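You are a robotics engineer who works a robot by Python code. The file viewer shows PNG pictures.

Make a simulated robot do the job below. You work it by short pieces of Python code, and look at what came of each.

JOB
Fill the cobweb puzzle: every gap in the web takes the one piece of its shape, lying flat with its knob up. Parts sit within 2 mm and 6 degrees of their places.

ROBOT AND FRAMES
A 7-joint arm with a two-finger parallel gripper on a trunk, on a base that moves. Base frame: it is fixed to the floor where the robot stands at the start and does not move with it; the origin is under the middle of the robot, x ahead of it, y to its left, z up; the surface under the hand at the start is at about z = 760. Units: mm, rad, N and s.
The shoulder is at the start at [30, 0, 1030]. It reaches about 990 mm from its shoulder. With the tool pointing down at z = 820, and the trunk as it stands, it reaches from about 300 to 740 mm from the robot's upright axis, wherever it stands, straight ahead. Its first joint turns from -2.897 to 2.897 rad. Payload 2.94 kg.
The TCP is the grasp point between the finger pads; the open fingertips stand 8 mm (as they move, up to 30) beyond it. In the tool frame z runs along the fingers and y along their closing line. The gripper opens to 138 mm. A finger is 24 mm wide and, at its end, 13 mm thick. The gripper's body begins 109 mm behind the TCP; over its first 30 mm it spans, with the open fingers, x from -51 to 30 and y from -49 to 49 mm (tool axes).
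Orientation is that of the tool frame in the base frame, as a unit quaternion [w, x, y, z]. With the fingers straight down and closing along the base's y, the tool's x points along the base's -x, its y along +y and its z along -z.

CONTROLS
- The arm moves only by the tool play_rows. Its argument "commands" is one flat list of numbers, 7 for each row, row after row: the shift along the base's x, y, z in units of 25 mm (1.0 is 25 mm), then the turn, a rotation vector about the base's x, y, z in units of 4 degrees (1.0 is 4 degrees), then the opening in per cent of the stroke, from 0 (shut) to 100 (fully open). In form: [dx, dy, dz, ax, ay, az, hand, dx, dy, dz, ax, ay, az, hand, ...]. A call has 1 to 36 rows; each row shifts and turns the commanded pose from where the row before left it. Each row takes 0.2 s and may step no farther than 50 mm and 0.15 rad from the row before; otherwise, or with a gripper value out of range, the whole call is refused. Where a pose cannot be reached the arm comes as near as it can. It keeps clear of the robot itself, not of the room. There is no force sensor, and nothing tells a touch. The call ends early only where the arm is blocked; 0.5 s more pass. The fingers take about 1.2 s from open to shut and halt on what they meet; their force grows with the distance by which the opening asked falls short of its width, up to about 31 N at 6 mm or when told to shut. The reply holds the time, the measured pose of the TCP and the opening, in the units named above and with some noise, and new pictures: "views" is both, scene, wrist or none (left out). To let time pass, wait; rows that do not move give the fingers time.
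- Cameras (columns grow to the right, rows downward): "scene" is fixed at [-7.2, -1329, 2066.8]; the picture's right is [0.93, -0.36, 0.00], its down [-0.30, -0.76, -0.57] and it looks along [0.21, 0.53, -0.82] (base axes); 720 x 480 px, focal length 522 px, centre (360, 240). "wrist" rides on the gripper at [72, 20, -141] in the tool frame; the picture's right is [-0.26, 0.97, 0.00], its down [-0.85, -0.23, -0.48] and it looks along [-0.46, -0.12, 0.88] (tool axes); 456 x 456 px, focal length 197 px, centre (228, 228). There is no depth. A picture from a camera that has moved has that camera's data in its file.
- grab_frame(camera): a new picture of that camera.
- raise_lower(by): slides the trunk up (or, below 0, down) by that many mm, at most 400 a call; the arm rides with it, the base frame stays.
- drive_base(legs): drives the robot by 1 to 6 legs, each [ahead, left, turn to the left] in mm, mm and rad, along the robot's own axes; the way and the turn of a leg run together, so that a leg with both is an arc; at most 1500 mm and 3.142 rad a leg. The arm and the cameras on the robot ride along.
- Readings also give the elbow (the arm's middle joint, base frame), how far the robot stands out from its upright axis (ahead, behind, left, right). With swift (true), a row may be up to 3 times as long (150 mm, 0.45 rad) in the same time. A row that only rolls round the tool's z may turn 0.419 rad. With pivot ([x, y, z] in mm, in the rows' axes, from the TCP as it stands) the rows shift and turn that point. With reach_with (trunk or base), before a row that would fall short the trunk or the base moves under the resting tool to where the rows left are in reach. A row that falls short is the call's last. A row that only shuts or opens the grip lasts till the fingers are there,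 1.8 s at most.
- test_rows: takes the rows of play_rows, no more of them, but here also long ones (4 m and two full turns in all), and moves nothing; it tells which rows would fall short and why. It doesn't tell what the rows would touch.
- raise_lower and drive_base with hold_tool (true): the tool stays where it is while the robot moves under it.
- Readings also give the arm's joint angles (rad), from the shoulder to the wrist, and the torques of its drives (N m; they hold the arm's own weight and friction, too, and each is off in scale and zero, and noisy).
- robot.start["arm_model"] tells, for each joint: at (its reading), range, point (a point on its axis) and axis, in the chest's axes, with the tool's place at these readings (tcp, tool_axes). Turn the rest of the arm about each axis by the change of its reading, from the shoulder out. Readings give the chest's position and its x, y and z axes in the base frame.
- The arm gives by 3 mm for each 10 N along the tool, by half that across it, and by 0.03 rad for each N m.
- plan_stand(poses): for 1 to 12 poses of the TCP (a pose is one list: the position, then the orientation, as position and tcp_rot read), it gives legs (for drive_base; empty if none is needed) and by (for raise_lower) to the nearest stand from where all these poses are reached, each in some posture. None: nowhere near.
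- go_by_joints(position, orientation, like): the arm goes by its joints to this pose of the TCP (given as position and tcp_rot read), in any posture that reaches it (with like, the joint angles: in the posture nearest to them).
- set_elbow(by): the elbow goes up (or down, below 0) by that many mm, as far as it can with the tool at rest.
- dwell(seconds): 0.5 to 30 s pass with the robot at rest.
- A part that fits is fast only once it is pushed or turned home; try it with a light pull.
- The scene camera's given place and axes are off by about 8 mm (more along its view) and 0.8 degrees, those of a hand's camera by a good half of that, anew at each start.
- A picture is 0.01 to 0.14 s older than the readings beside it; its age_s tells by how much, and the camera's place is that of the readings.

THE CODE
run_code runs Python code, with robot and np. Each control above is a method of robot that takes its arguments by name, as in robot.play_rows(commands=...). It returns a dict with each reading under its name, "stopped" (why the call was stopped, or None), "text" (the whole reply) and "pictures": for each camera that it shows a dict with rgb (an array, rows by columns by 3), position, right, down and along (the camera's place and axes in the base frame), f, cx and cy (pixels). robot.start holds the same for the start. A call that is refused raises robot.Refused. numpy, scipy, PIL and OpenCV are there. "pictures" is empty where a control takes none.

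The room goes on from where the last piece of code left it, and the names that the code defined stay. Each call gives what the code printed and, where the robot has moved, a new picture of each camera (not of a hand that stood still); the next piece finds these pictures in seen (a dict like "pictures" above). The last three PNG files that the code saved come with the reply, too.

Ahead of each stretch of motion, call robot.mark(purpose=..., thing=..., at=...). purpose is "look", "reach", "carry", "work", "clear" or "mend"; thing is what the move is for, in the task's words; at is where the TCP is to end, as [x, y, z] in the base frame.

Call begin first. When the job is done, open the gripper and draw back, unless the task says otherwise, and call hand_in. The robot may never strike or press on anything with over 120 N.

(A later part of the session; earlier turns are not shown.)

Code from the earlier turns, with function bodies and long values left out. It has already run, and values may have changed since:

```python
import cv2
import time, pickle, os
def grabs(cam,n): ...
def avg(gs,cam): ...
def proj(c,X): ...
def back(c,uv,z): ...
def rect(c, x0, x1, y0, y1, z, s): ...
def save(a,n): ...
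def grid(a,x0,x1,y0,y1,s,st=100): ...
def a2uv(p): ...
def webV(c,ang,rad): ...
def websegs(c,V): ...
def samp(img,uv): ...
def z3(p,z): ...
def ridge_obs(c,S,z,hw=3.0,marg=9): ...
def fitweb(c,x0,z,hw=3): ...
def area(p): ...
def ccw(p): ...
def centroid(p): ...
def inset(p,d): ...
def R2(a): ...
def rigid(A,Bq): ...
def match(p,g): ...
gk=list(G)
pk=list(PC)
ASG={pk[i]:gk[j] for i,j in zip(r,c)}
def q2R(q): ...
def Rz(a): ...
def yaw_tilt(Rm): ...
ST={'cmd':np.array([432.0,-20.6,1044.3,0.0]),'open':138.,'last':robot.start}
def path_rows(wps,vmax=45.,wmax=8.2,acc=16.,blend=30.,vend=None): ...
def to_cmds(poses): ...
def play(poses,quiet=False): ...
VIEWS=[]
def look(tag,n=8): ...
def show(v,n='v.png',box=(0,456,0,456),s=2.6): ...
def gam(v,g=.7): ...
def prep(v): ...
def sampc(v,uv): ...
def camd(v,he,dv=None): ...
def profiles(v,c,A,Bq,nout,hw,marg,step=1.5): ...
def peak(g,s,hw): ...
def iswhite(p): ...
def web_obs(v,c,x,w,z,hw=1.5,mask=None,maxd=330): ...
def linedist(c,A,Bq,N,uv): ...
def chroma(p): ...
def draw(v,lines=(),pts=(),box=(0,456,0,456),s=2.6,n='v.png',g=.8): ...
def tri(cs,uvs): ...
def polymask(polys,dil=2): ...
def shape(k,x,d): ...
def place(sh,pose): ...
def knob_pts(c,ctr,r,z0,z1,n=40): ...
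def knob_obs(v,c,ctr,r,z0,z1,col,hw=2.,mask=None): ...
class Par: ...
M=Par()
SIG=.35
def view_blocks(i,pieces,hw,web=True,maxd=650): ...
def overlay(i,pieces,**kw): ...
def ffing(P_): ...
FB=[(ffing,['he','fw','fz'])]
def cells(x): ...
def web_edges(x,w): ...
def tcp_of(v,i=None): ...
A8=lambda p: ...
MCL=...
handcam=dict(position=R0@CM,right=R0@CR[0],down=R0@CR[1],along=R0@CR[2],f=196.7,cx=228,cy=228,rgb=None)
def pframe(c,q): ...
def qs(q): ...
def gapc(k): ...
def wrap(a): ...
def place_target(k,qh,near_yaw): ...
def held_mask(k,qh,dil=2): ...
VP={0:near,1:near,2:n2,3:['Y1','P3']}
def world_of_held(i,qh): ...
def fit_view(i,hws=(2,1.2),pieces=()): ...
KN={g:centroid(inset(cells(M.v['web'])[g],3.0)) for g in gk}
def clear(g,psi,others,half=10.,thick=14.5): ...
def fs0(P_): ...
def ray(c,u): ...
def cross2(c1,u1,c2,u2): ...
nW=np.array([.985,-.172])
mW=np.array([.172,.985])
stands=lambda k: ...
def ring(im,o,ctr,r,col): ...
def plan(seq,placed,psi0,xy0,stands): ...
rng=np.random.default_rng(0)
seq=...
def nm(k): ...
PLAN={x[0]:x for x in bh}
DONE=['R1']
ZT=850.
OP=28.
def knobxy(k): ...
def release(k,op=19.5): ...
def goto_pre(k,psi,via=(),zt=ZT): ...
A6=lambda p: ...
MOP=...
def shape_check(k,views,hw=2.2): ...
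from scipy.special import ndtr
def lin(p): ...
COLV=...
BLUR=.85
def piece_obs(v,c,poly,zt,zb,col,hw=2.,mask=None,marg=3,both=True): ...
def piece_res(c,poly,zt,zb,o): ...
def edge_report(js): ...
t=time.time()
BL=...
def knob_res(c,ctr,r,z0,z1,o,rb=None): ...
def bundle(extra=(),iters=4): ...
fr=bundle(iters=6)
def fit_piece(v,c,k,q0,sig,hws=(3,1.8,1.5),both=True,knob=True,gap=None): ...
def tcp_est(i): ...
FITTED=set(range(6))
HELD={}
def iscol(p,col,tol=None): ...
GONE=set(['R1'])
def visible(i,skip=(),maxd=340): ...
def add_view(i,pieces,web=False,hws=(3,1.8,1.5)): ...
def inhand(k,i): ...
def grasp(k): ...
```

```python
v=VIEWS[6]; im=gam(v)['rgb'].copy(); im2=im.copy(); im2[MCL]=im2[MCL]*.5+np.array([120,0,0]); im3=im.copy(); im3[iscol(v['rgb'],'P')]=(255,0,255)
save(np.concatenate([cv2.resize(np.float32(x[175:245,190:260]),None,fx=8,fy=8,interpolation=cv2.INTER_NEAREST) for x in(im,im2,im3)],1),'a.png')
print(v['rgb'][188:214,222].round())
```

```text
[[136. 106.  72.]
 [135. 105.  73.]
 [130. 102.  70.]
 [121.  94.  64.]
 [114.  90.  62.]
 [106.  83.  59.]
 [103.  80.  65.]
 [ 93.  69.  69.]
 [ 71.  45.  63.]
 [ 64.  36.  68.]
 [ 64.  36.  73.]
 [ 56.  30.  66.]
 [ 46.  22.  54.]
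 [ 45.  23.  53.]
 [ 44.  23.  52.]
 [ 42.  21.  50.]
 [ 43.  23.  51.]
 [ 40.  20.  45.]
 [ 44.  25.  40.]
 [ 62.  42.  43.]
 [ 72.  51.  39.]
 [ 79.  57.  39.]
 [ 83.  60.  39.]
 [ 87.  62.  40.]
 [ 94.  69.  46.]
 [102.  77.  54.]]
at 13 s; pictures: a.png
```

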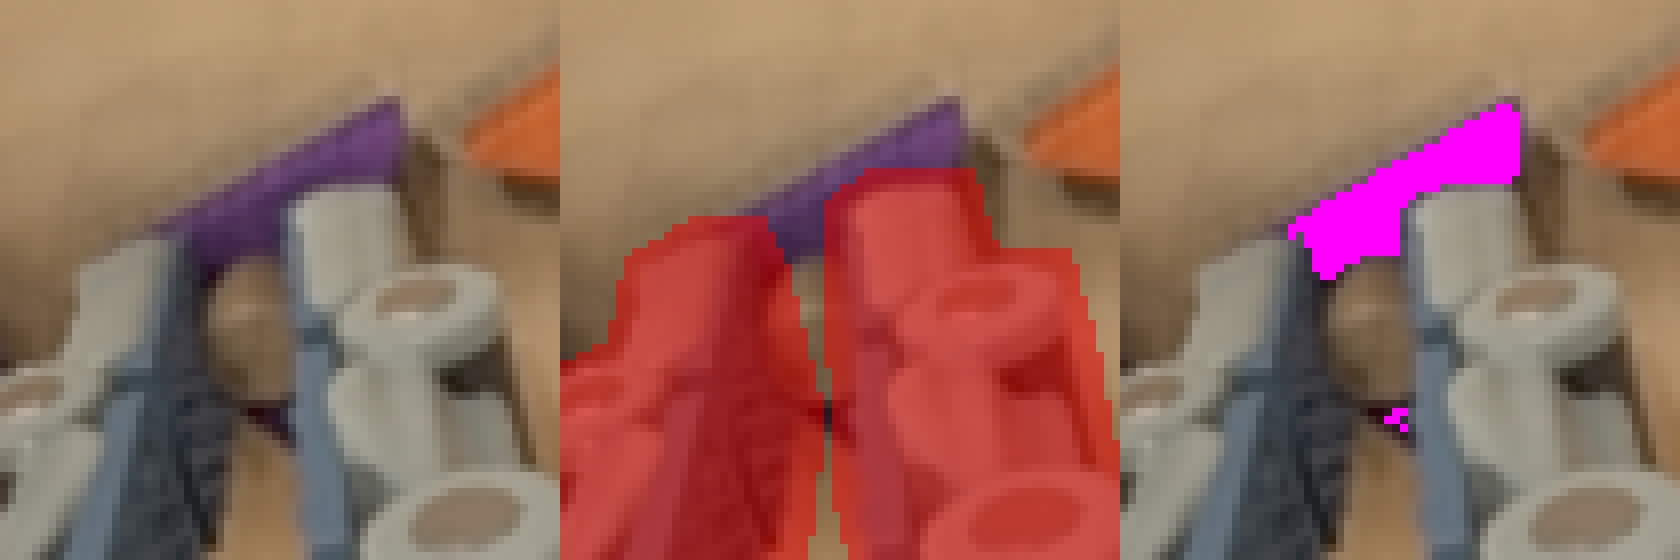

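```python
HELD['P2']['q'][:3]=[0,-.4,np.radians(-32.4)]
ERR=[]
def carry(k,near_yaw,via=(),zt=ZT):
    q=HELD[k]['q']; xy,yaw=place_target(k,q,near_yaw); c0=ST['cmd'].copy()
    zh=M.v['zw'][0]+3.2+8-q[3]; zs=M.v['zw'][0]+2.5-q[3]
    print('clearance %.1f'%clear(ASG[k],yaw,[ASG[d] for d in DONE],half=9.75))
    robot.mark(purpose='carry',thing=nm(k),at=[float(xy[0]),float(xy[1]),float(zs)])
    wp=[(c0[0],c0[1],zt+4,c0[3],0)] if c0[2]<zt-10 else []
    play(path_rows(wp+list(via)+[(*xy,ZT+2,yaw,0),(*xy,zh,yaw,0)],vend=8))
    return over(k)
def over(k,tag='over '):
    q=HELD[k]['q']; v=look(tag+k,8); i=len(VIEWS)-1; v['filled']=[ASG[d] for d in DONE]; v['mask']=MCL|held_mask(k,q,2)
    M.add('v%d'%i,np.zeros(6),[1,1,.5,1.5,1.5,2.5]); add_view(i,[],web=True,hws=(1.5,1.5,1.2))
    r=BL[i][0][0](M.v); print('web pts',len(r),'res %.2f'%(np.median(np.abs(r))*SIG*1.48),'view corr',M.v['v%d'%i],'sd',M.sd['v%d'%i][:3])
    v['mask0']=v['mask']; v['mask']=MCL
    q2,sd,info=fit_piece(v,camd(handcam,M.v['he']),k,q,[.6,.4,.015,.1,.002,.004]); print('refit   ',qs(q2),info); v['mask']=v['mask0']
    w=world_of_held(i,q); w2=world_of_held(i,q2); g=gapc(k); p=tcp_est(i)[0]
    print('piece   ',qs(w),'offset',w[:2]-g,'| refit offset',w2[:2]-g,'%.2f'%np.degrees(w2[2]),'| arm err',p-ST['cmd'][:3],'top over web %.1f'%(w[3]-M.v['zw'][0]))
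    HELD[k].update(w=w,w2=w2,q2=q2); ERR.append((tag+k,ST['cmd'].copy(),p-ST['cmd'][:3]))
    c=camd(v,M.v['he'],M.v['v%d'%i]); L=[(proj(c,z3(inset(cells(M.v['web'])[ASG[k]],2.03),M.v['zw'][0])),(0,255,255))]
    draw(v,v['pl']+L,v['pp'],(130,320,110,300),5,'b.png' if tag=='over ' else 'c.png'); return w
w=carry('P2',32)
```

```text
clearance 77.3
t=16.3 rows 17 cmd [ 457.97 -343.3   819.52   32.4 ] err [-0.57  0.6  -0.72] yawerr -0.10 tilt [0.3  0.21] open 12.8
web pts 2041 res 0.12 view corr [ 0.27  0.22  0.31 -1.33 -0.95 -0.43] sd [0.08 0.07 0.02]
refit    [0.50 -0.41 | -32.76 deg | z -34.32 | tilt 0.17 0.11] 1t:3(-0.04) 2s:3(-0.29) knob 6(-0.01) 1(-0.03)
piece    [457.91 -343.17 | -0.27 deg | z 785.32 | tilt 0.39 0.15] offset [-0.27  0.47] | refit offset [0.16 0.72] -0.63 | arm err [-0.28  0.29  0.12] top over web 11.3
at 16 s; pictures: scene, wrist, b.png
```

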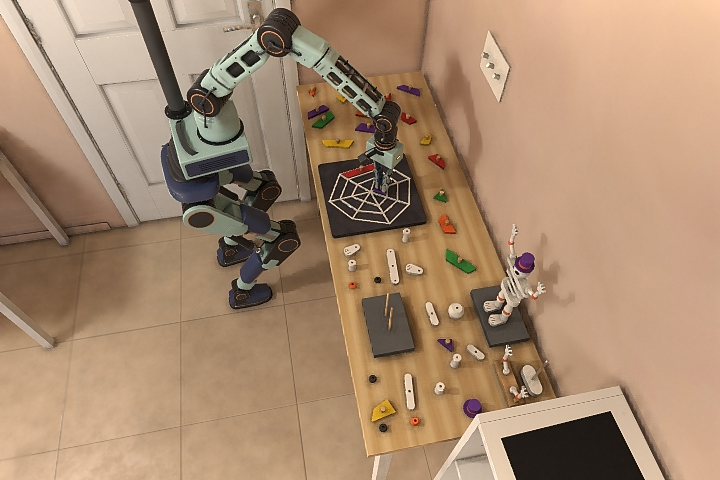

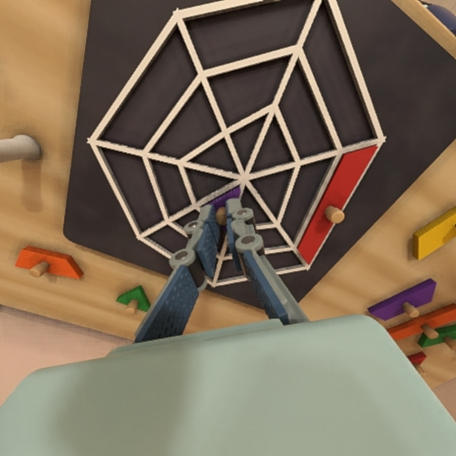

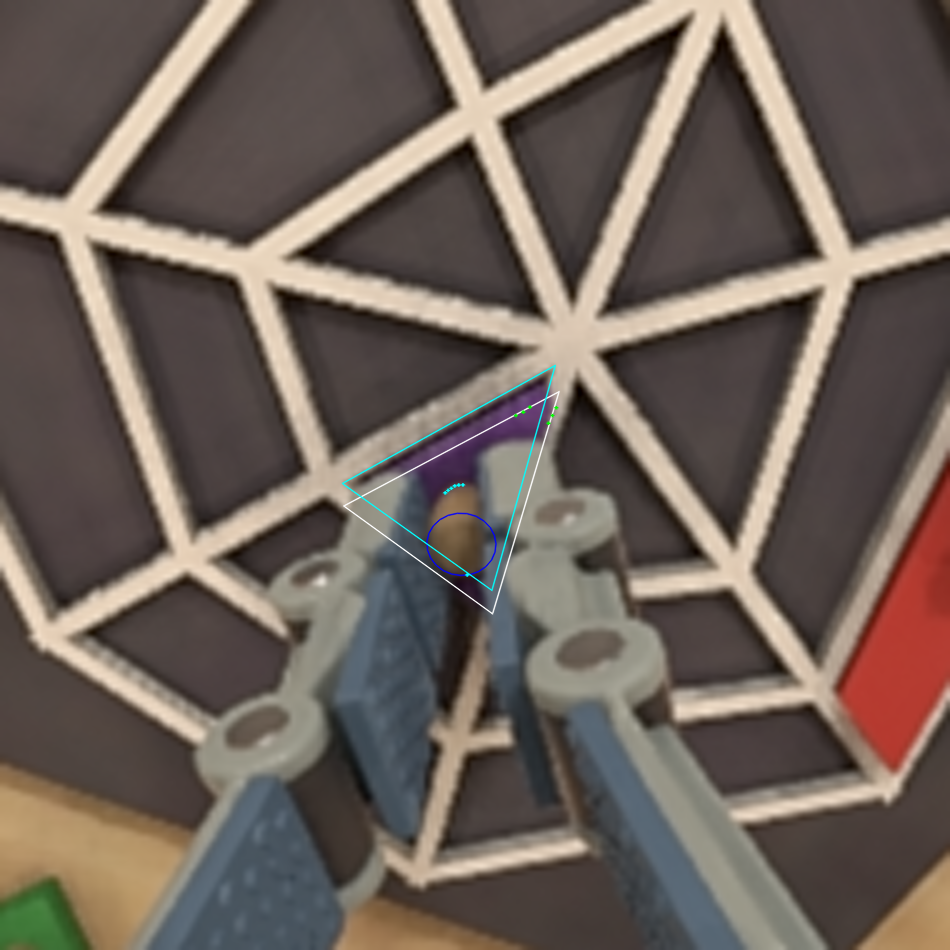

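```python
def lower(k,wt=.35,extra=.6):
    H=HELD[k]; w=H['w']*(1-wt)+H['w2']*wt; c0=ST['cmd'].copy(); g=gapc(k)
    dz=w[3]-(M.v['zw'][0]+2.5)+extra; tg=c0+np.r_[g-w[:2],-dz,-np.degrees(w[2])]
    robot.mark(purpose='carry',thing=nm(k),at=[float(x) for x in tg[:3]])
    t0=ST['last']['joint torques']
    r=play([np.r_[tg[:2],c0[2]-1.2,tg[3],0],np.r_[tg[:2],c0[2]-4,tg[3],0],np.r_[tg,0]])
    print('torque change',np.array(r['joint torques'])-t0)
    return over(k,'down ')
def seated(k,i,verbose=True):
    v=VIEWS[i]; c=camd(v,M.v['he'],M.v['v%d'%i]); q0=np.r_[gapc(k),0,M.v['zw'][0]+2.5,0,0]
    q,sd,info=fit_piece(v,c,k,q0,[1,1,.03,3,.04,.04],hws=(2.5,1.8,1.5))
    if verbose: print(k,'off',q[:2]-q0[:2],'turn %.1f'%np.degrees(q[2]),'dz %.1f (%.1f)'%(q[3]-q0[3],sd[3]),'tilt',np.degrees(q[4:]),info)
    return q,sd
seated('R1',len(VIEWS)-1)
w=lower('P2')
```

```text
R1 off [0.17 0.14] turn 0.2 dz 1.1 (0.6) tilt [-1.56  0.38] 0t:9(-0.01) 1t:77(-0.02) 2s:17(-0.05) 3s:66(+0.01) knob 19(+0.03) 1(-0.23)
t=17.2 rows 3 cmd [ 458.09 -343.85  810.09   32.8 ] err [-1.69  0.45  1.81] yawerr -0.02 tilt [0.33 0.1 ] open 12.8
torque change [ 0.4   2.06  0.46  0.21  0.13 -0.08 -0.08]
web pts 2031 res 0.12 view corr [ 0.3  -0.4   0.57 -0.56  1.89  1.88] sd [0.07 0.07 0.02]
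refit    [0.51 -0.33 | -32.60 deg | z -34.32 | tilt 0.17 0.11] 1t:3(+0.00) 2s:8(-0.05) knob 6(-0.06) 1(+0.03)
piece    [457.68 -344.12 | 0.23 deg | z 777.95 | tilt 0.33 0.09] offset [-0.51 -0.49] | refit offset [-0.12 -0.16] 0.03 | arm err [-0.69 -0.08  2.19] top over web 4.0
at 17 s; pictures: scene, wrist, c.png
```

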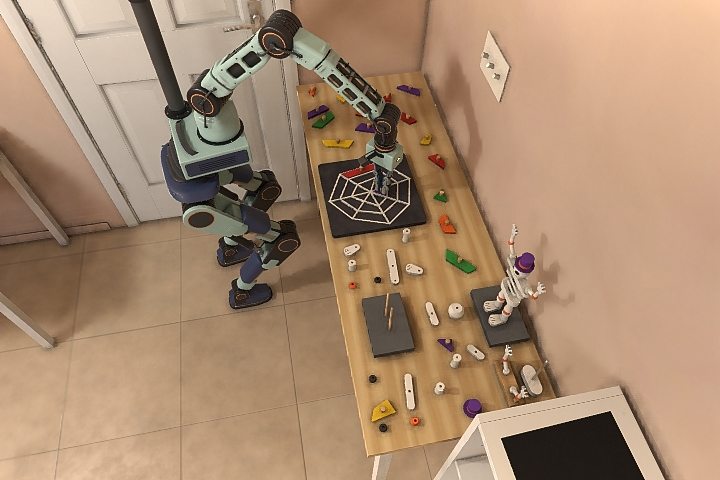

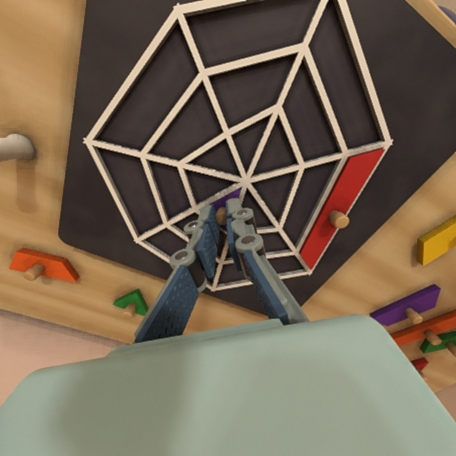

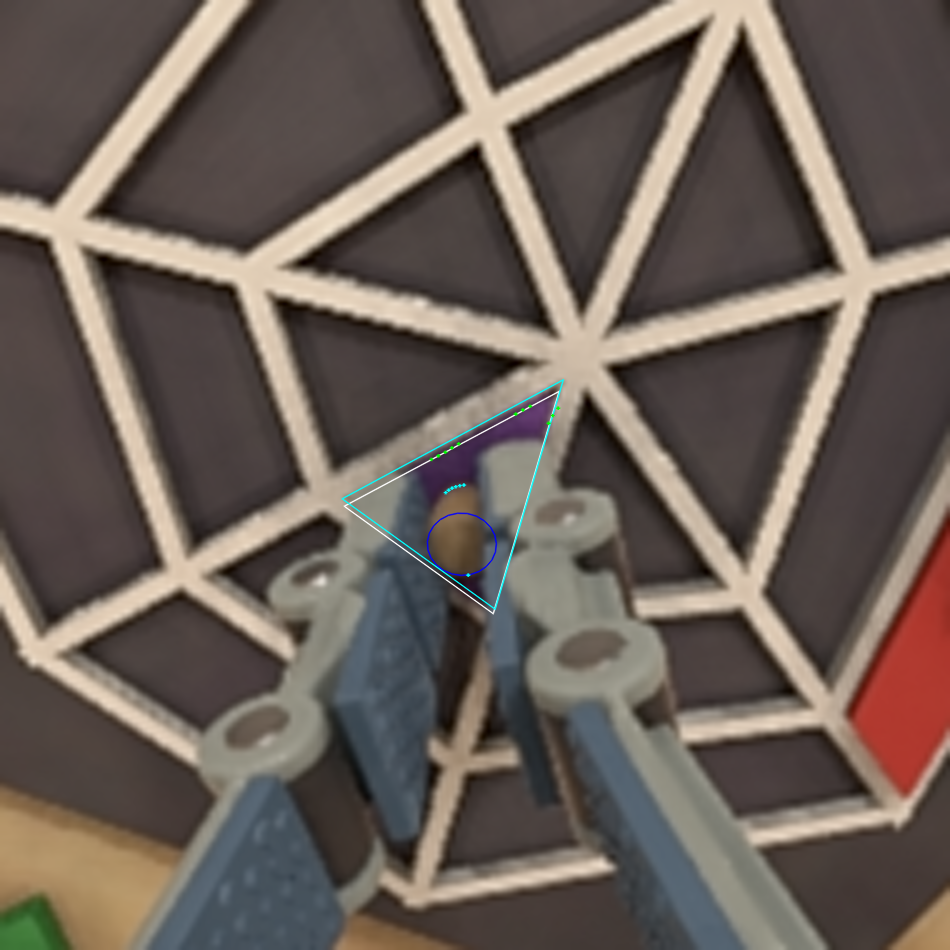

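```python
SEAT=3.8
def carry(k,near_yaw,via=(),zt=ZT):
    q=HELD[k]['q']; xy,yaw=place_target(k,q,near_yaw); c0=ST['cmd'].copy()
    zh=M.v['zw'][0]+12.3-q[3]; zs=M.v['zw'][0]+SEAT-q[3]
    print('clearance %.1f'%clear(ASG[k],yaw,[ASG[d] for d in DONE],half=9.75))
    robot.mark(purpose='carry',thing=nm(k),at=[float(xy[0]),float(xy[1]),float(zs)])
    wp=[(c0[0],c0[1],zt+4,c0[3],0)] if c0[2]<zt-10 else []
    play(path_rows(wp+list(via)+[(*xy,ZT+2,yaw,0),(*xy,zh,yaw,0)],vend=8))
    return over(k)
def lower(k,wt=.5,extra=.7):
    H=HELD[k]; w=H['w']*(1-wt)+H['w2']*wt; c0=ST['cmd'].copy(); g=gapc(k)
    dz=w[3]-(M.v['zw'][0]+SEAT)+extra; tg=c0+np.r_[g-w[:2],-dz,-np.degrees(w[2])]
    robot.mark(purpose='carry',thing=nm(k),at=[float(x) for x in tg[:3]])
    t0=ST['last']['joint torques']
    r=play([np.r_[tg[:2],c0[2]-1.2,tg[3],0],np.r_[tg[:2],c0[2]-4,tg[3],0],np.r_[tg,0]])
    print('torque change',np.array(r['joint torques'])-t0)
    return over(k,'down ')
def seated(k,i,verbose=True):
    v=VIEWS[i]; c=camd(v,M.v['he'],M.v['v%d'%i]); q0=np.r_[gapc(k),0,M.v['zw'][0]+SEAT,0,0]
    q,sd,info=fit_piece(v,c,k,q0,[1,1,.03,3,.04,.04],hws=(2.5,1.8,1.5))
    if verbose: print(k,'off',q[:2]-q0[:2],'turn %.1f'%np.degrees(q[2]),'dz %.1f (%.1f)'%(q[3]-q0[3],sd[3]),'tilt',np.degrees(q[4:]),info)
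    return q,sd
def pre(k,psi,via=(),zt=ZT):
    v=goto_pre(k,psi,via,zt); v['mask']=MOP; return measure(k)
def measure(k):
    i=len(VIEWS)-1; old=M.v['p'+k].copy(); vis=visible(i)
    add_view(i,vis,hws=(3.5,2.5,1.8,1.5)); print('moved by',M.v['p'+k]-old,'view',M.v['v%d'%i],vis)
    shape_check(k,[i]); overlay(i,vis,box=(110,340,100,300),s=5,n='a.png')
def replan(seq):
    c,h=plan(seq,[ASG[d] for d in DONE],ST['cmd'][3],ST['cmd'][:2],stands); PLAN.update({x[0]:x for x in h}); return h
def finish(k): release(k); DONE.append(k)
finish('P2'); pre('Y2',29)
```

```text
t=21.1 rows 14 cmd [501.45 134.9  846.    29.  ] err [ 0.65  0.6  -0.1 ] yawerr 0.18 tilt [-0.09  0.33] open 27.6
moved by [-0.03 -0.    0.  ] view [-0.98  0.37  0.35  0.7   3.74  0.47] ['G1', 'P1', 'O1', 'Y2', 'P3', 'O2', 'G2', 'R2', 'O3']
Y2 planned (1, 0) turn 15.0 edge pts [16 22 23] best [(0.58, (1, 0), 14.8), (3.11, (2, 0), -168.6), (3.92, (0, 0), -171.3)]
at 21 s; pictures: scene, wrist, a.png
```

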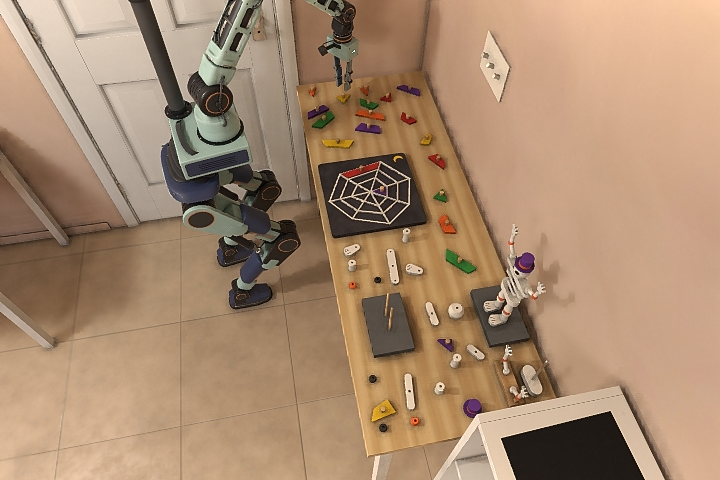

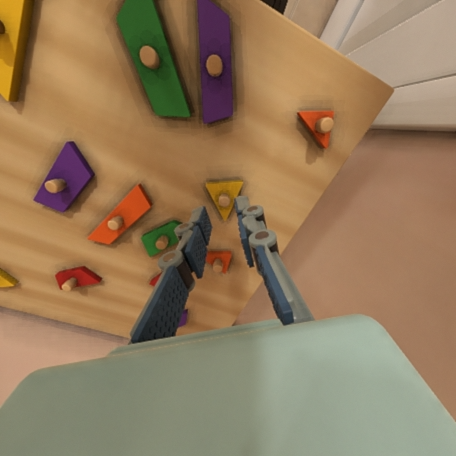

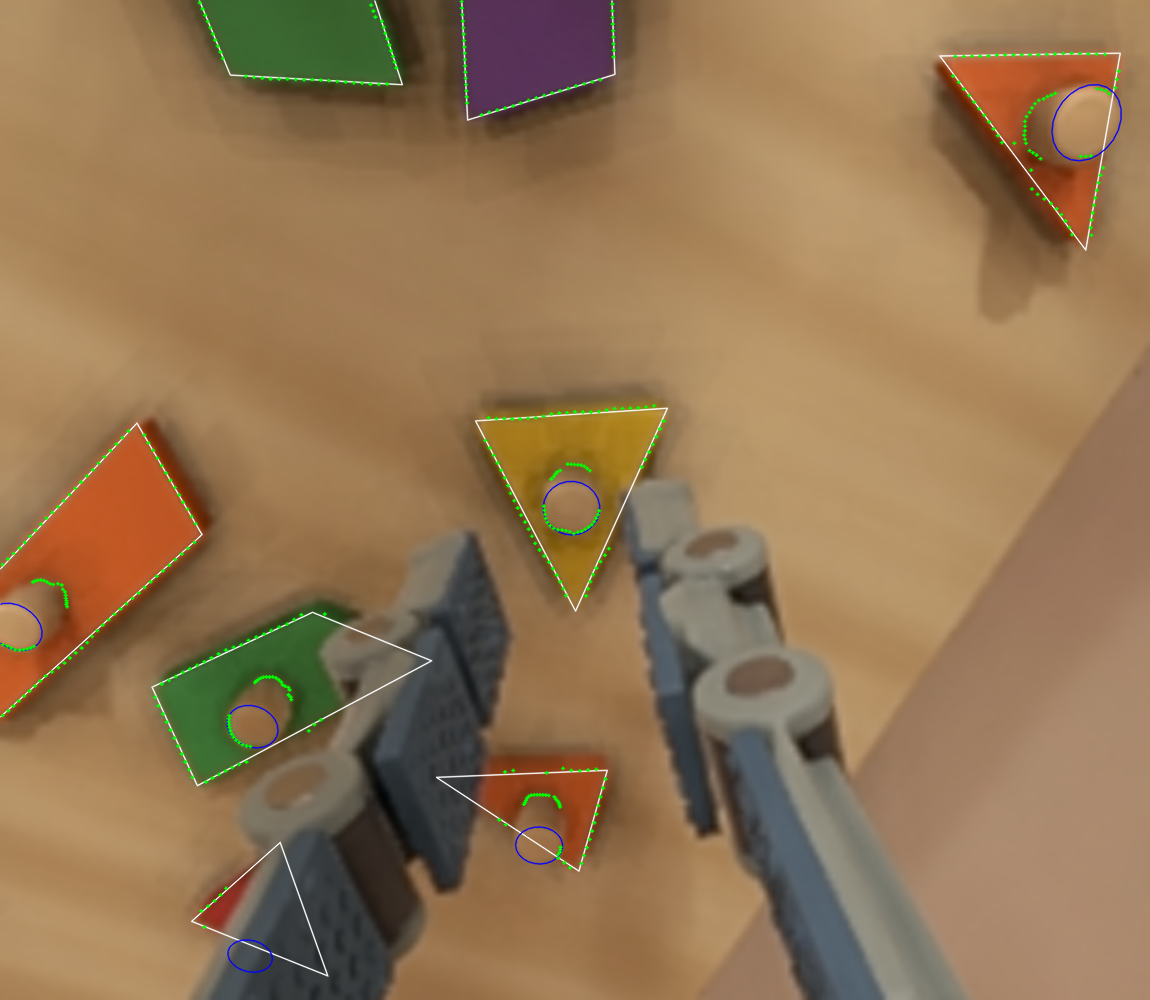

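```python
def full_bundle(redo=False):
    for j in BL: M.prior['v%d'%j]=(np.zeros(6),np.array([.35,.35,.35,1.5,1.5,1.5]))
    if redo:
        for j in BL: BL[j]=view_blocks(j,VP[j],1.5,web=any('zw' in b[1] for b in BL[j]),maxd=650 if j<3 else 330)
    bundle(iters=3)
    for k in('he','zw','zt','w','d','bw','bp','kr','kb','kh'): print(k,M.v[k],end=' ')
    print('\nsd he',M.sd['he'],'rms view',np.std([M.v['v%d'%j] for j in BL],0))
    KN.update({g:centroid(inset(cells(M.v['web'])[g],3.0)) for g in gk})
M.v['th'][0]=8.7
t=time.time(); full_bundle(True); print(time.time()-t)
for j in BL: print(j,VIEWS[j]['tag'],M.v['v%d'%j])
q=grasp('Y2'); w=carry('Y2',44)
```

```text
he [ 4.23 -0.25 -1.88  3.3  -0.12  4.11 -0.73] zw [773.68] zt [766.41] w [2.01] d [2.7] bw [0.38] bp [0.2] kr [6.25] kb [5.01] kh [16.24] 
sd he [0.24 0.38 0.81 0.62 0.61 0.76 1.09] rms view [0.3  0.43 0.44 1.12 1.2  0.95]
18.485764741897583
0 start [ 0.11 -0.56  0.17 -0.95 -1.2  -1.59]
1 pre R1 [-0.07  0.73 -0.08 -1.04 -1.63  0.47]
2 held R1 [ 0.12 -0.25  0.55 -0.53  0.5   0.08]
3 over R1 [-0.3   0.31 -0.99  1.51 -0.76 -0.84]
4 down R1 [ 0.04 -0.11 -0.36 -0.46  0.19 -0.4 ]
5 pre P2 [0.29 0.34 0.39 0.49 0.12 0.27]
6 held P2 [ 0.37 -0.59 -0.32  1.89 -0.2   1.46]
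7 over P2 [ 0.1   0.21  0.01 -1.5  -1.44 -0.69]
8 down P2 [ 0.09 -0.42  0.27 -0.71  1.24  1.63]
9 pre Y2 [-0.75  0.33  0.37  1.13  2.42 -0.1 ]
t=23.0 rows 5 cmd [501.69 136.03 799.61  29.  ] err [-1.89 -0.03  1.19] yawerr -0.29 tilt [-0.2  0.3] open 13.0
expected [1.23 -0.65 | -43.69 deg | z -34.50 | tilt -0.09 -0.22] ['G1', 'P1', 'O1', 'P3', 'O2', 'G2', 'R2', 'O3']
in hand  [1.86 -0.27 | -43.70 deg | z -34.49 | tilt -0.08 -0.21] sd [0.16 0.22] 0.49 0t:1(-0.15) 1s:13(-0.14) 2t:2(-0.26) knob 2(-0.18)
clearance 22.9
t=26.6 rows 16 cmd [ 425.18 -301.04  820.47   43.7 ] err [-1.48  0.24 -1.37] yawerr -0.16 tilt [-0.06 -0.15] open 13.0
web pts 1923 res 0.11 view corr [-1.27  0.24  0.39 -0.   -0.84 -2.02] sd [0.08 0.07 0.03]
refit    [1.71 -0.17 | -43.92 deg | z -34.50 | tilt -0.08 -0.22] 0t:1(-0.23) 1s:14(-0.09) 2t:2(-0.14)
piece    [425.77 -300.10 | -0.43 deg | z 785.74 | tilt -0.07 -0.41] offset [-0.94 -0.15] | refit offset [-1.13 -0.18] -0.65 | arm err [-1.07 -0.04 -0.24] top over web 12.1
at 27 s; pictures: scene, wrist, a.png, b.png
```

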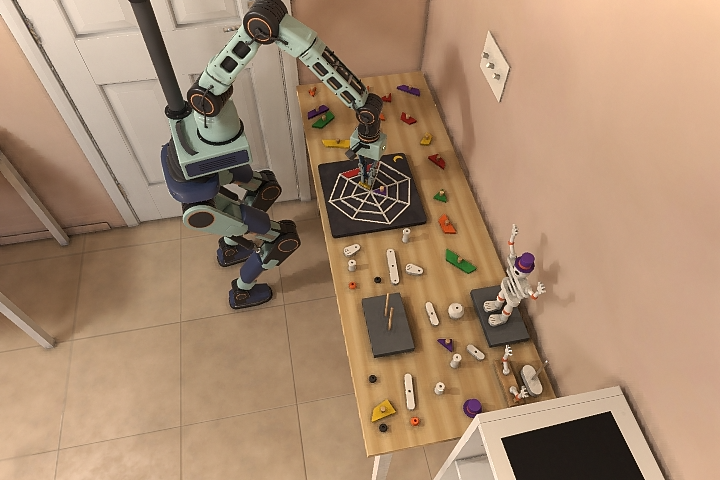

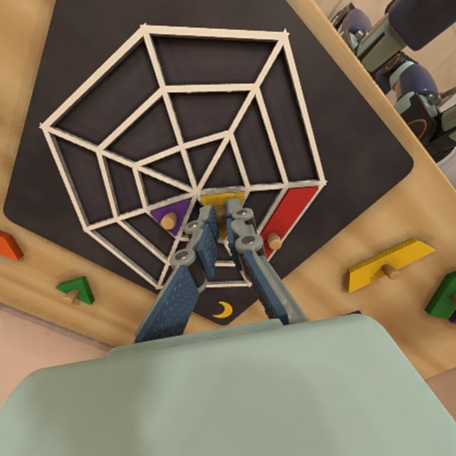

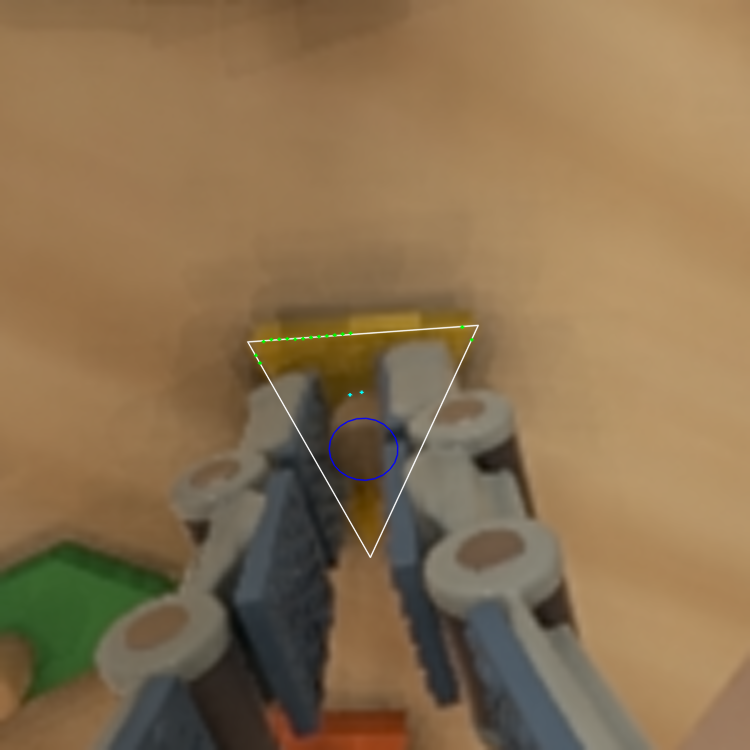

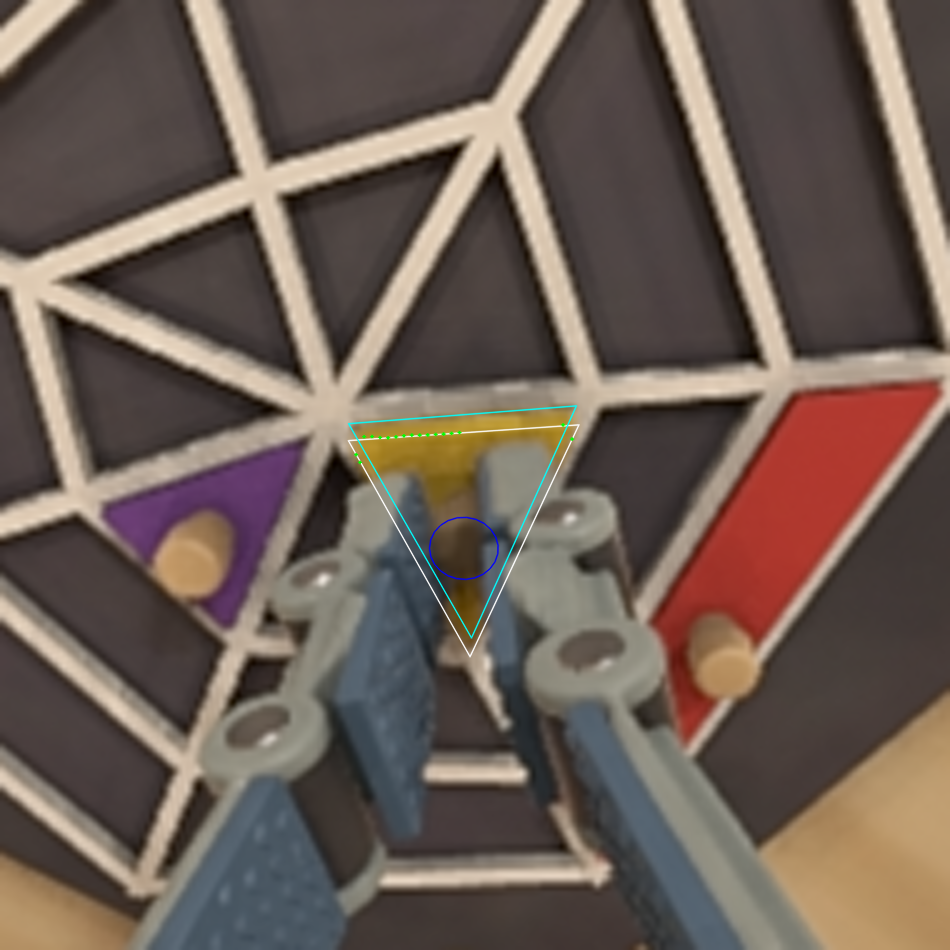

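```python
seated('P2',len(VIEWS)-1); seated('R1',len(VIEWS)-1)
w=lower('Y2')
```

```text
P2 off [ 0.75 -0.13] turn 1.1 dz -0.4 (1.1) tilt [0.28 0.63] 0t:9(+0.01) 1t:22(-0.12) 2s:24(-0.10) knob 19(+0.30) 6(+0.09)
R1 off [0.08 0.31] turn 0.2 dz -0.3 (0.8) tilt [-1.69  0.32] 1t:38(-0.02) 2s:14(+0.00) 3s:28(-0.06) knob 19(+0.07) 5(+0.06)
t=27.6 rows 3 cmd [ 426.22 -300.88  811.51   44.25] err [-0.62 -0.62  0.19] yawerr -0.20 tilt [-0.06 -0.15] open 13.0
torque change [ 0.42  0.48  0.29 -0.56  0.07  0.04 -0.07]
web pts 2015 res 0.11 view corr [-0.94  0.01 -0.56 -0.11 -0.97 -2.89] sd [0.07 0.06 0.03]
refit    [1.12 -0.30 | -44.09 deg | z -34.50 | tilt -0.08 -0.22] 0t:1(+0.25) 1s:16(+0.18) 2t:3(+0.09) knob 2(-0.33)
piece    [427.55 -300.20 | 0.05 deg | z 777.79 | tilt -0.04 -0.40] offset [ 0.84 -0.25] | refit offset [ 0.31 -0.78] -0.33 | arm err [-0.3  -0.32  0.76] top over web 4.1
at 28 s; pictures: scene, wrist, c.png
```

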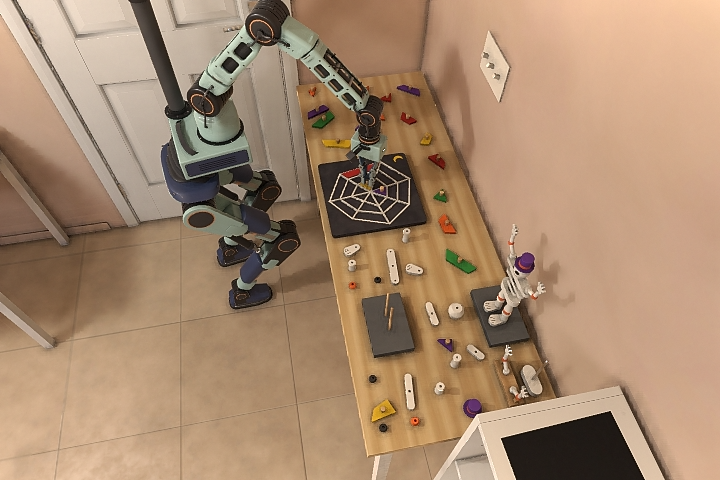

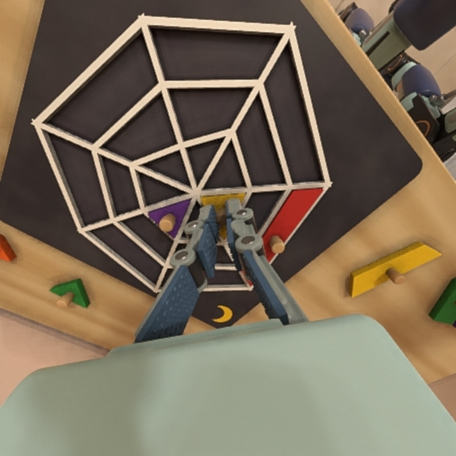

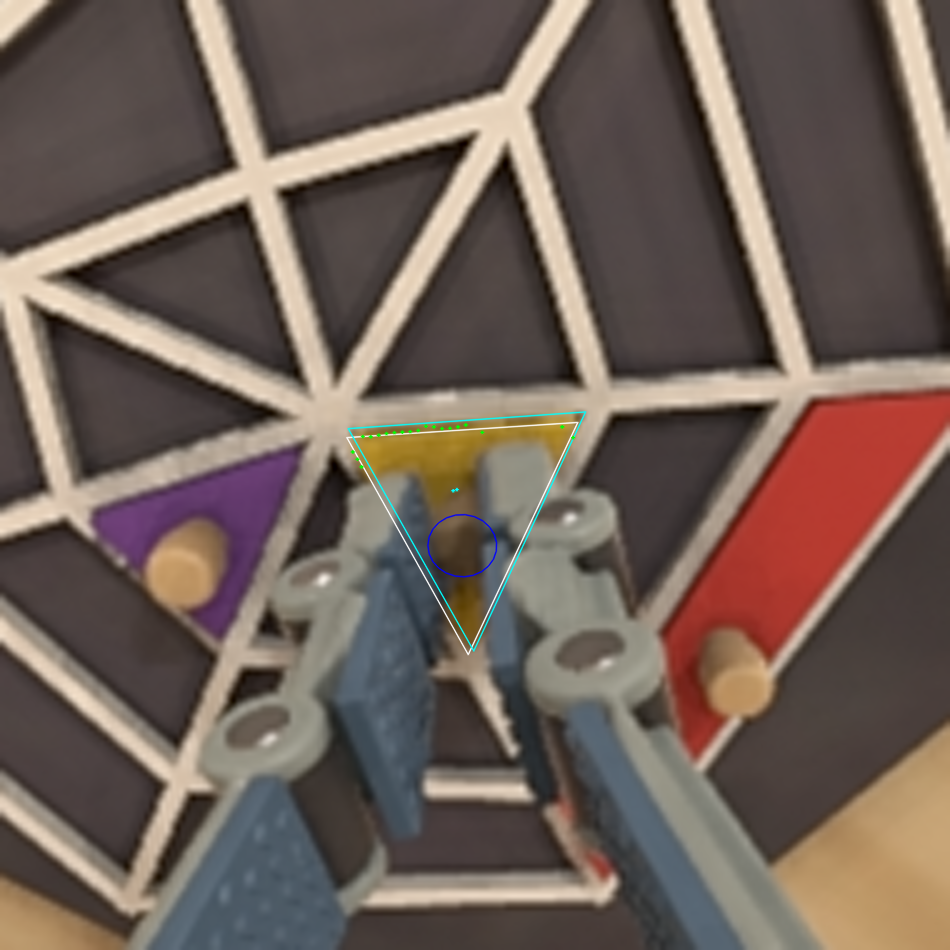

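```python
def lower(k,wt=.5,extra=.7):
    H=HELD[k]; w=H['w']*(1-wt)+H['w2']*wt; c0=ST['cmd'].copy(); g=gapc(k)
    em=np.mean([e[2][:2] for e in ERR[ERR0:]],0); back_=.45*(ERR[-1][2][:2]-em)
    dz=w[3]-(M.v['zw'][0]+SEAT)+extra; tg=c0+np.r_[g-w[:2]+back_,-dz,-np.degrees(w[2])]
    robot.mark(purpose='carry',thing=nm(k),at=[float(x) for x in tg[:3]])
    t0=ST['last']['joint torques']
    r=play([np.r_[tg[:2],c0[2]-1.2,tg[3],0],np.r_[tg[:2],c0[2]-4,tg[3],0],np.r_[tg,0]])
    print('torque change',np.array(r['joint torques'])-t0)
    return over(k,'down ')
ERR0=0
def plan(seq,placed,psi0,xy0,stands):
    grid_=np.arange(-200,180,4.); placed=list(placed); best={psi0:(0,[])}; xy=np.array(xy0)
    for k in seq:
        g=ASG[k]; pp=M.v['p'+k]; turn=wrap(-np.degrees(pp[2])); b=np.array(stands(k))
        azg=np.degrees(np.arctan2(*(pp[:2]-b)[::-1])); azp=np.degrees(np.arctan2(*(KN[g]-b)[::-1])); new={}
        d1=np.linalg.norm(pp[:2]-xy)/45; d2=np.linalg.norm(pp[:2]-KN[g])/45
        bp=np.array(list(best)); bc=np.array([best[p][0] for p in best])
        for tn in {turn,turn-360*np.sign(turn)} if abs(turn)>150 else {turn}:
          for pe in grid_:
            pg=pe-tn
            if abs(pg-azg)>155 or abs(pe-azp)>155: continue
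            cam=pp[:2]+75*np.array([np.cos(np.radians(pg+164)),np.sin(np.radians(pg+164))])
            if 821-cam@nW<70 or 385-cam@mW<58: continue
            if k in('G4','O4','P5','Y4') and abs(pg+10)>100: continue
            cl=clear(g,pe,placed,half=9.5); cost=3*max(0,7-cl)**1.5+max(d2,abs(tn)/8.2)+.02*abs(tn)+.004*(abs(pg-azg)+abs(pe-azp))+.1*(max(0,abs(pg-azg)-130)+max(0,abs(pe-azp)-130))
            cc=bc+np.maximum(d1,abs(pg-bp)/8.2)+.02*abs(pg-bp); j=np.argmin(cc)
            if pe not in new or new[pe][0]>cc[j]+cost: new[pe]=(cc[j]+cost,best[bp[j]][1]+[(k,round(pg),float(pe),round(float(cl),1))])
        best=new; placed.append(g); xy=KN[g]
    return min(best.values(),key=lambda t:t[0])
finish('Y2')
seq=[k for k in seq if k not in DONE]
def optimise(seq,T=15,first=None):
    A=[k for k in seq if k not in('R4','G3','P4','Y3','O4','G4','P5','Y4')]; nA=len(A); nB=len([k for k in seq if k in('R4','G3','P4','Y3')])
    args=([ASG[d] for d in DONE],ST['cmd'][3],ST['cmd'][:2],stands); bc,bh=plan(seq,*args); t=time.time()
    groups=[g for g in[(0,nA),(nA,nA+nB),(nA+nB,len(seq))] if g[1]-g[0]>1]
    while time.time()-t<T and groups:
        s2=list(seq); lo,hi=groups[rng.integers(len(groups))]; i,j=rng.integers(lo,hi,2); s2.insert(j,s2.pop(i))
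        if s2==seq: continue
        c,h=plan(s2,*args)
        if c<bc: bc,bh,seq=c,h,s2
    PLAN.update({x[0]:x for x in bh}); print(round(bc),bh); return seq
seq=optimise(seq,25)
pre(seq[0],PLAN[seq[0]][1])
```

```text
471 [('O3', 42, -108.0, 8.3), ('R2', -108, 52.0, 13.8), ('P1', 50, -28.0, 51.2), ('O1', -28, 88.0, 6.7), ('O2', 91, 0.0, 40.4), ('G1', 9, -136.0, 38.2), ('G2', -122, -24.0, 13.4), ('Y1', -26, -64.0, 55.2), ('P3', -64, -4.0, 36.9), ('R3', -5, -56.0, 9.9), ('R4', -75, -36.0, 15.6), ('G3', -38, 120.0, 7.8), ('P4', 61, -68.0, 8.6), ('Y3', -73, 88.0, 12.0), ('G4', 85, -64.0, 7.4), ('P5', -2, 152.0, 3.8), ('Y4', 61, 0.0, 14.5), ('O4', -1, 24.0, 16.3)]
t=31.3 rows 14 cmd [596.66 148.83 846.    42.  ] err [0.44 0.17 1.1 ] yawerr 0.35 tilt [-0.11 -0.04] open 27.5
moved by [-0.32 -0.04 -0.01] view [ 0.03 -0.33 -0.03 -0.33  0.6  -0.81] ['O1', 'P3', 'O2', 'G2', 'R2', 'R3', 'P4', 'O3']
O3 planned (4, 0) turn -149.5 edge pts [ 6 22 18] best [(0.48, (4, 0), -149.6), (2.69, (0, 0), -61.6), (2.93, (5, 0), 33.1)]
at 31 s; pictures: scene, wrist, a.png
```

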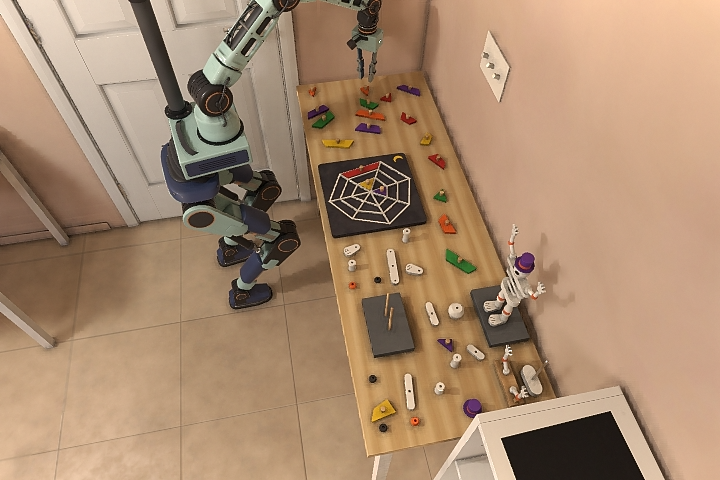

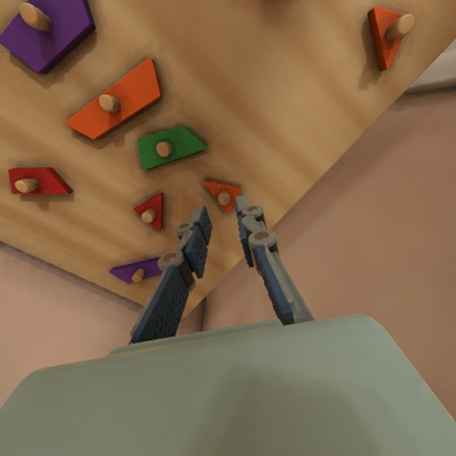

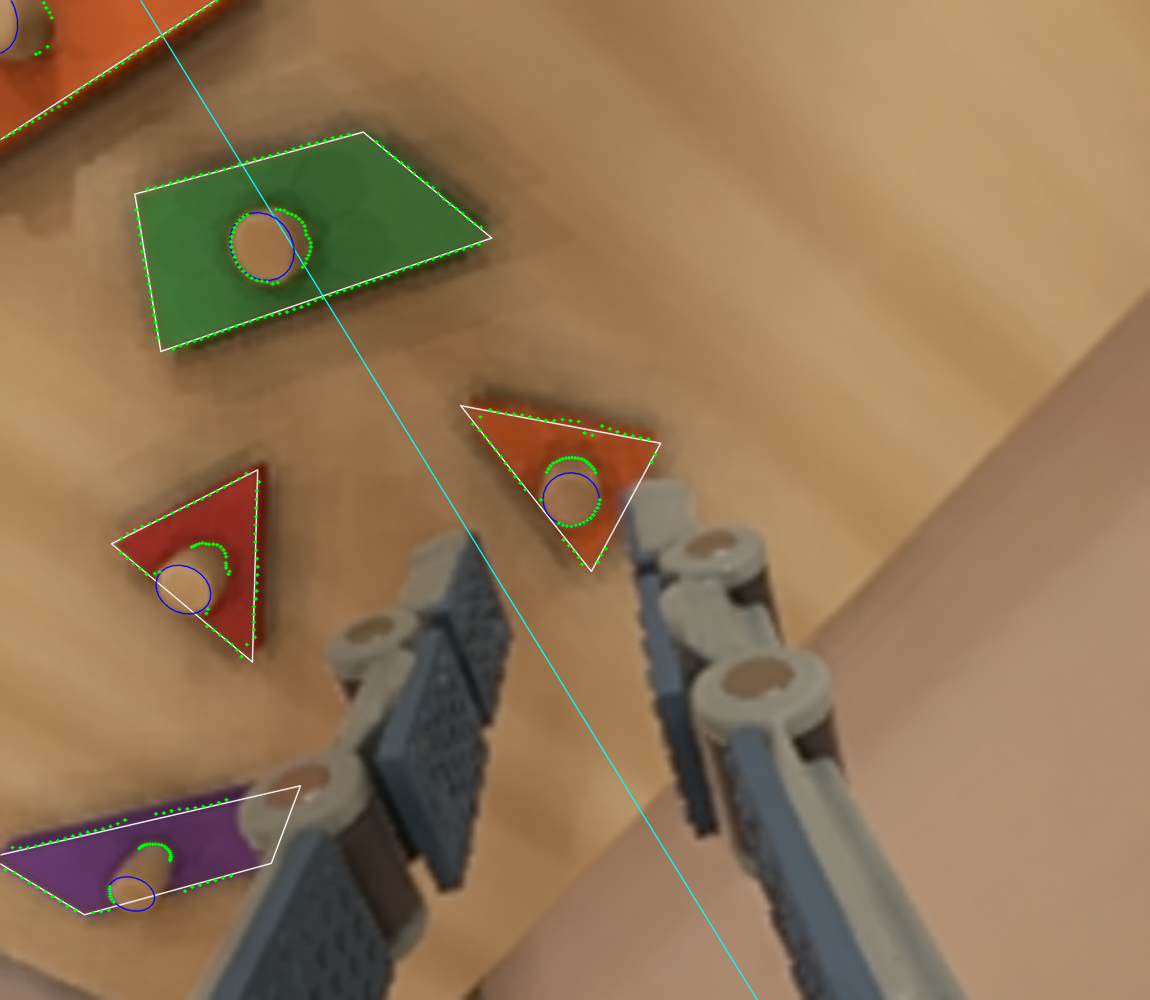

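```python
for k in('G2','O2','R2','R3','P4'): shape_check(k,[j for j in VP if k in VP[j]])
q=grasp('O3'); w=carry('O3',PLAN['O3'][2]); print(ST['last']['joint angles'])
```

```text
G2 planned (0, 1) turn 98.0 edge pts [41 64 28 70] best [(0.19, (0, 1), 98.0), (1.68, (2, 1), -18.2), (3.99, (5, 1), -165.7)]
O2 planned (0, 2) turn -91.0 edge pts [ 50 161  43 121] best [(0.04, (0, 2), -91.0), (3.39, (2, 2), 153.9), (4.14, (5, 2), 6.7)]
R2 planned (0, 0) turn 160.0 edge pts [17 21 28] best [(0.39, (0, 0), 160.1), (2.87, (2, 0), 41.0), (2.94, (4, 0), 72.0)]
R3 planned (3, 1) turn -50.5 edge pts [13 25 19 21] best [(0.45, (3, 1), -50.9), (3.05, (4, 1), -91.0), (4.21, (2, 1), -1.9)]
P4 planned (1, 1) turn -129.0 edge pts [ 0 30 11 10] best [(0.49, (1, 1), -129.3), (3.29, (6, 2), -16.7), (4.48, (4, 2), 74.7)]
t=33.1 rows 5 cmd [595.64 149.36 799.61  42.  ] err [-0.14 -0.36  1.09] yawerr -0.06 tilt [-0.11 -0.04] open 13.0
expected [0.64 -0.69 | 107.78 deg | z -33.96 | tilt -0.05 0.02] ['O2', 'G2', 'R2', 'P4']
in hand  [0.72 -0.23 | 107.23 deg | z -33.96 | tilt -0.04 0.01] sd [0.21 0.22] 0.51 1s:9(-0.35) 2t:5(-0.08) knob 5(-0.05) 1(-0.33)
clearance 8.1
t=38.4 rows 24 cmd [ 439.85 -364.99  819.94 -107.23] err [-0.75 -2.41 -0.44] yawerr -0.02 tilt [-0.02 -0.16] open 13.0
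web pts 1733 res 0.15 view corr [ 2.19  1.43 -0.35 -1.03 -1.76 -0.35] sd [0.07 0.08 0.03]
refit    [0.97 -0.38 | 107.35 deg | z -33.96 | tilt -0.04 0.02] 1s:9(+0.02) 2t:4(-0.00)
piece    [439.35 -366.43 | -0.11 deg | z 785.88 | tilt -0.03 -0.03] offset [-0.07 -0.82] | refit offset [-0.29 -1.01] 0.01 | arm err [-0.12 -0.79 -0.09] top over web 12.2
[0.375, 0.756, -0.524, 1.56, 0.438, 0.944, 0.829]
at 38 s; pictures: scene, wrist, a.png, b.png
```

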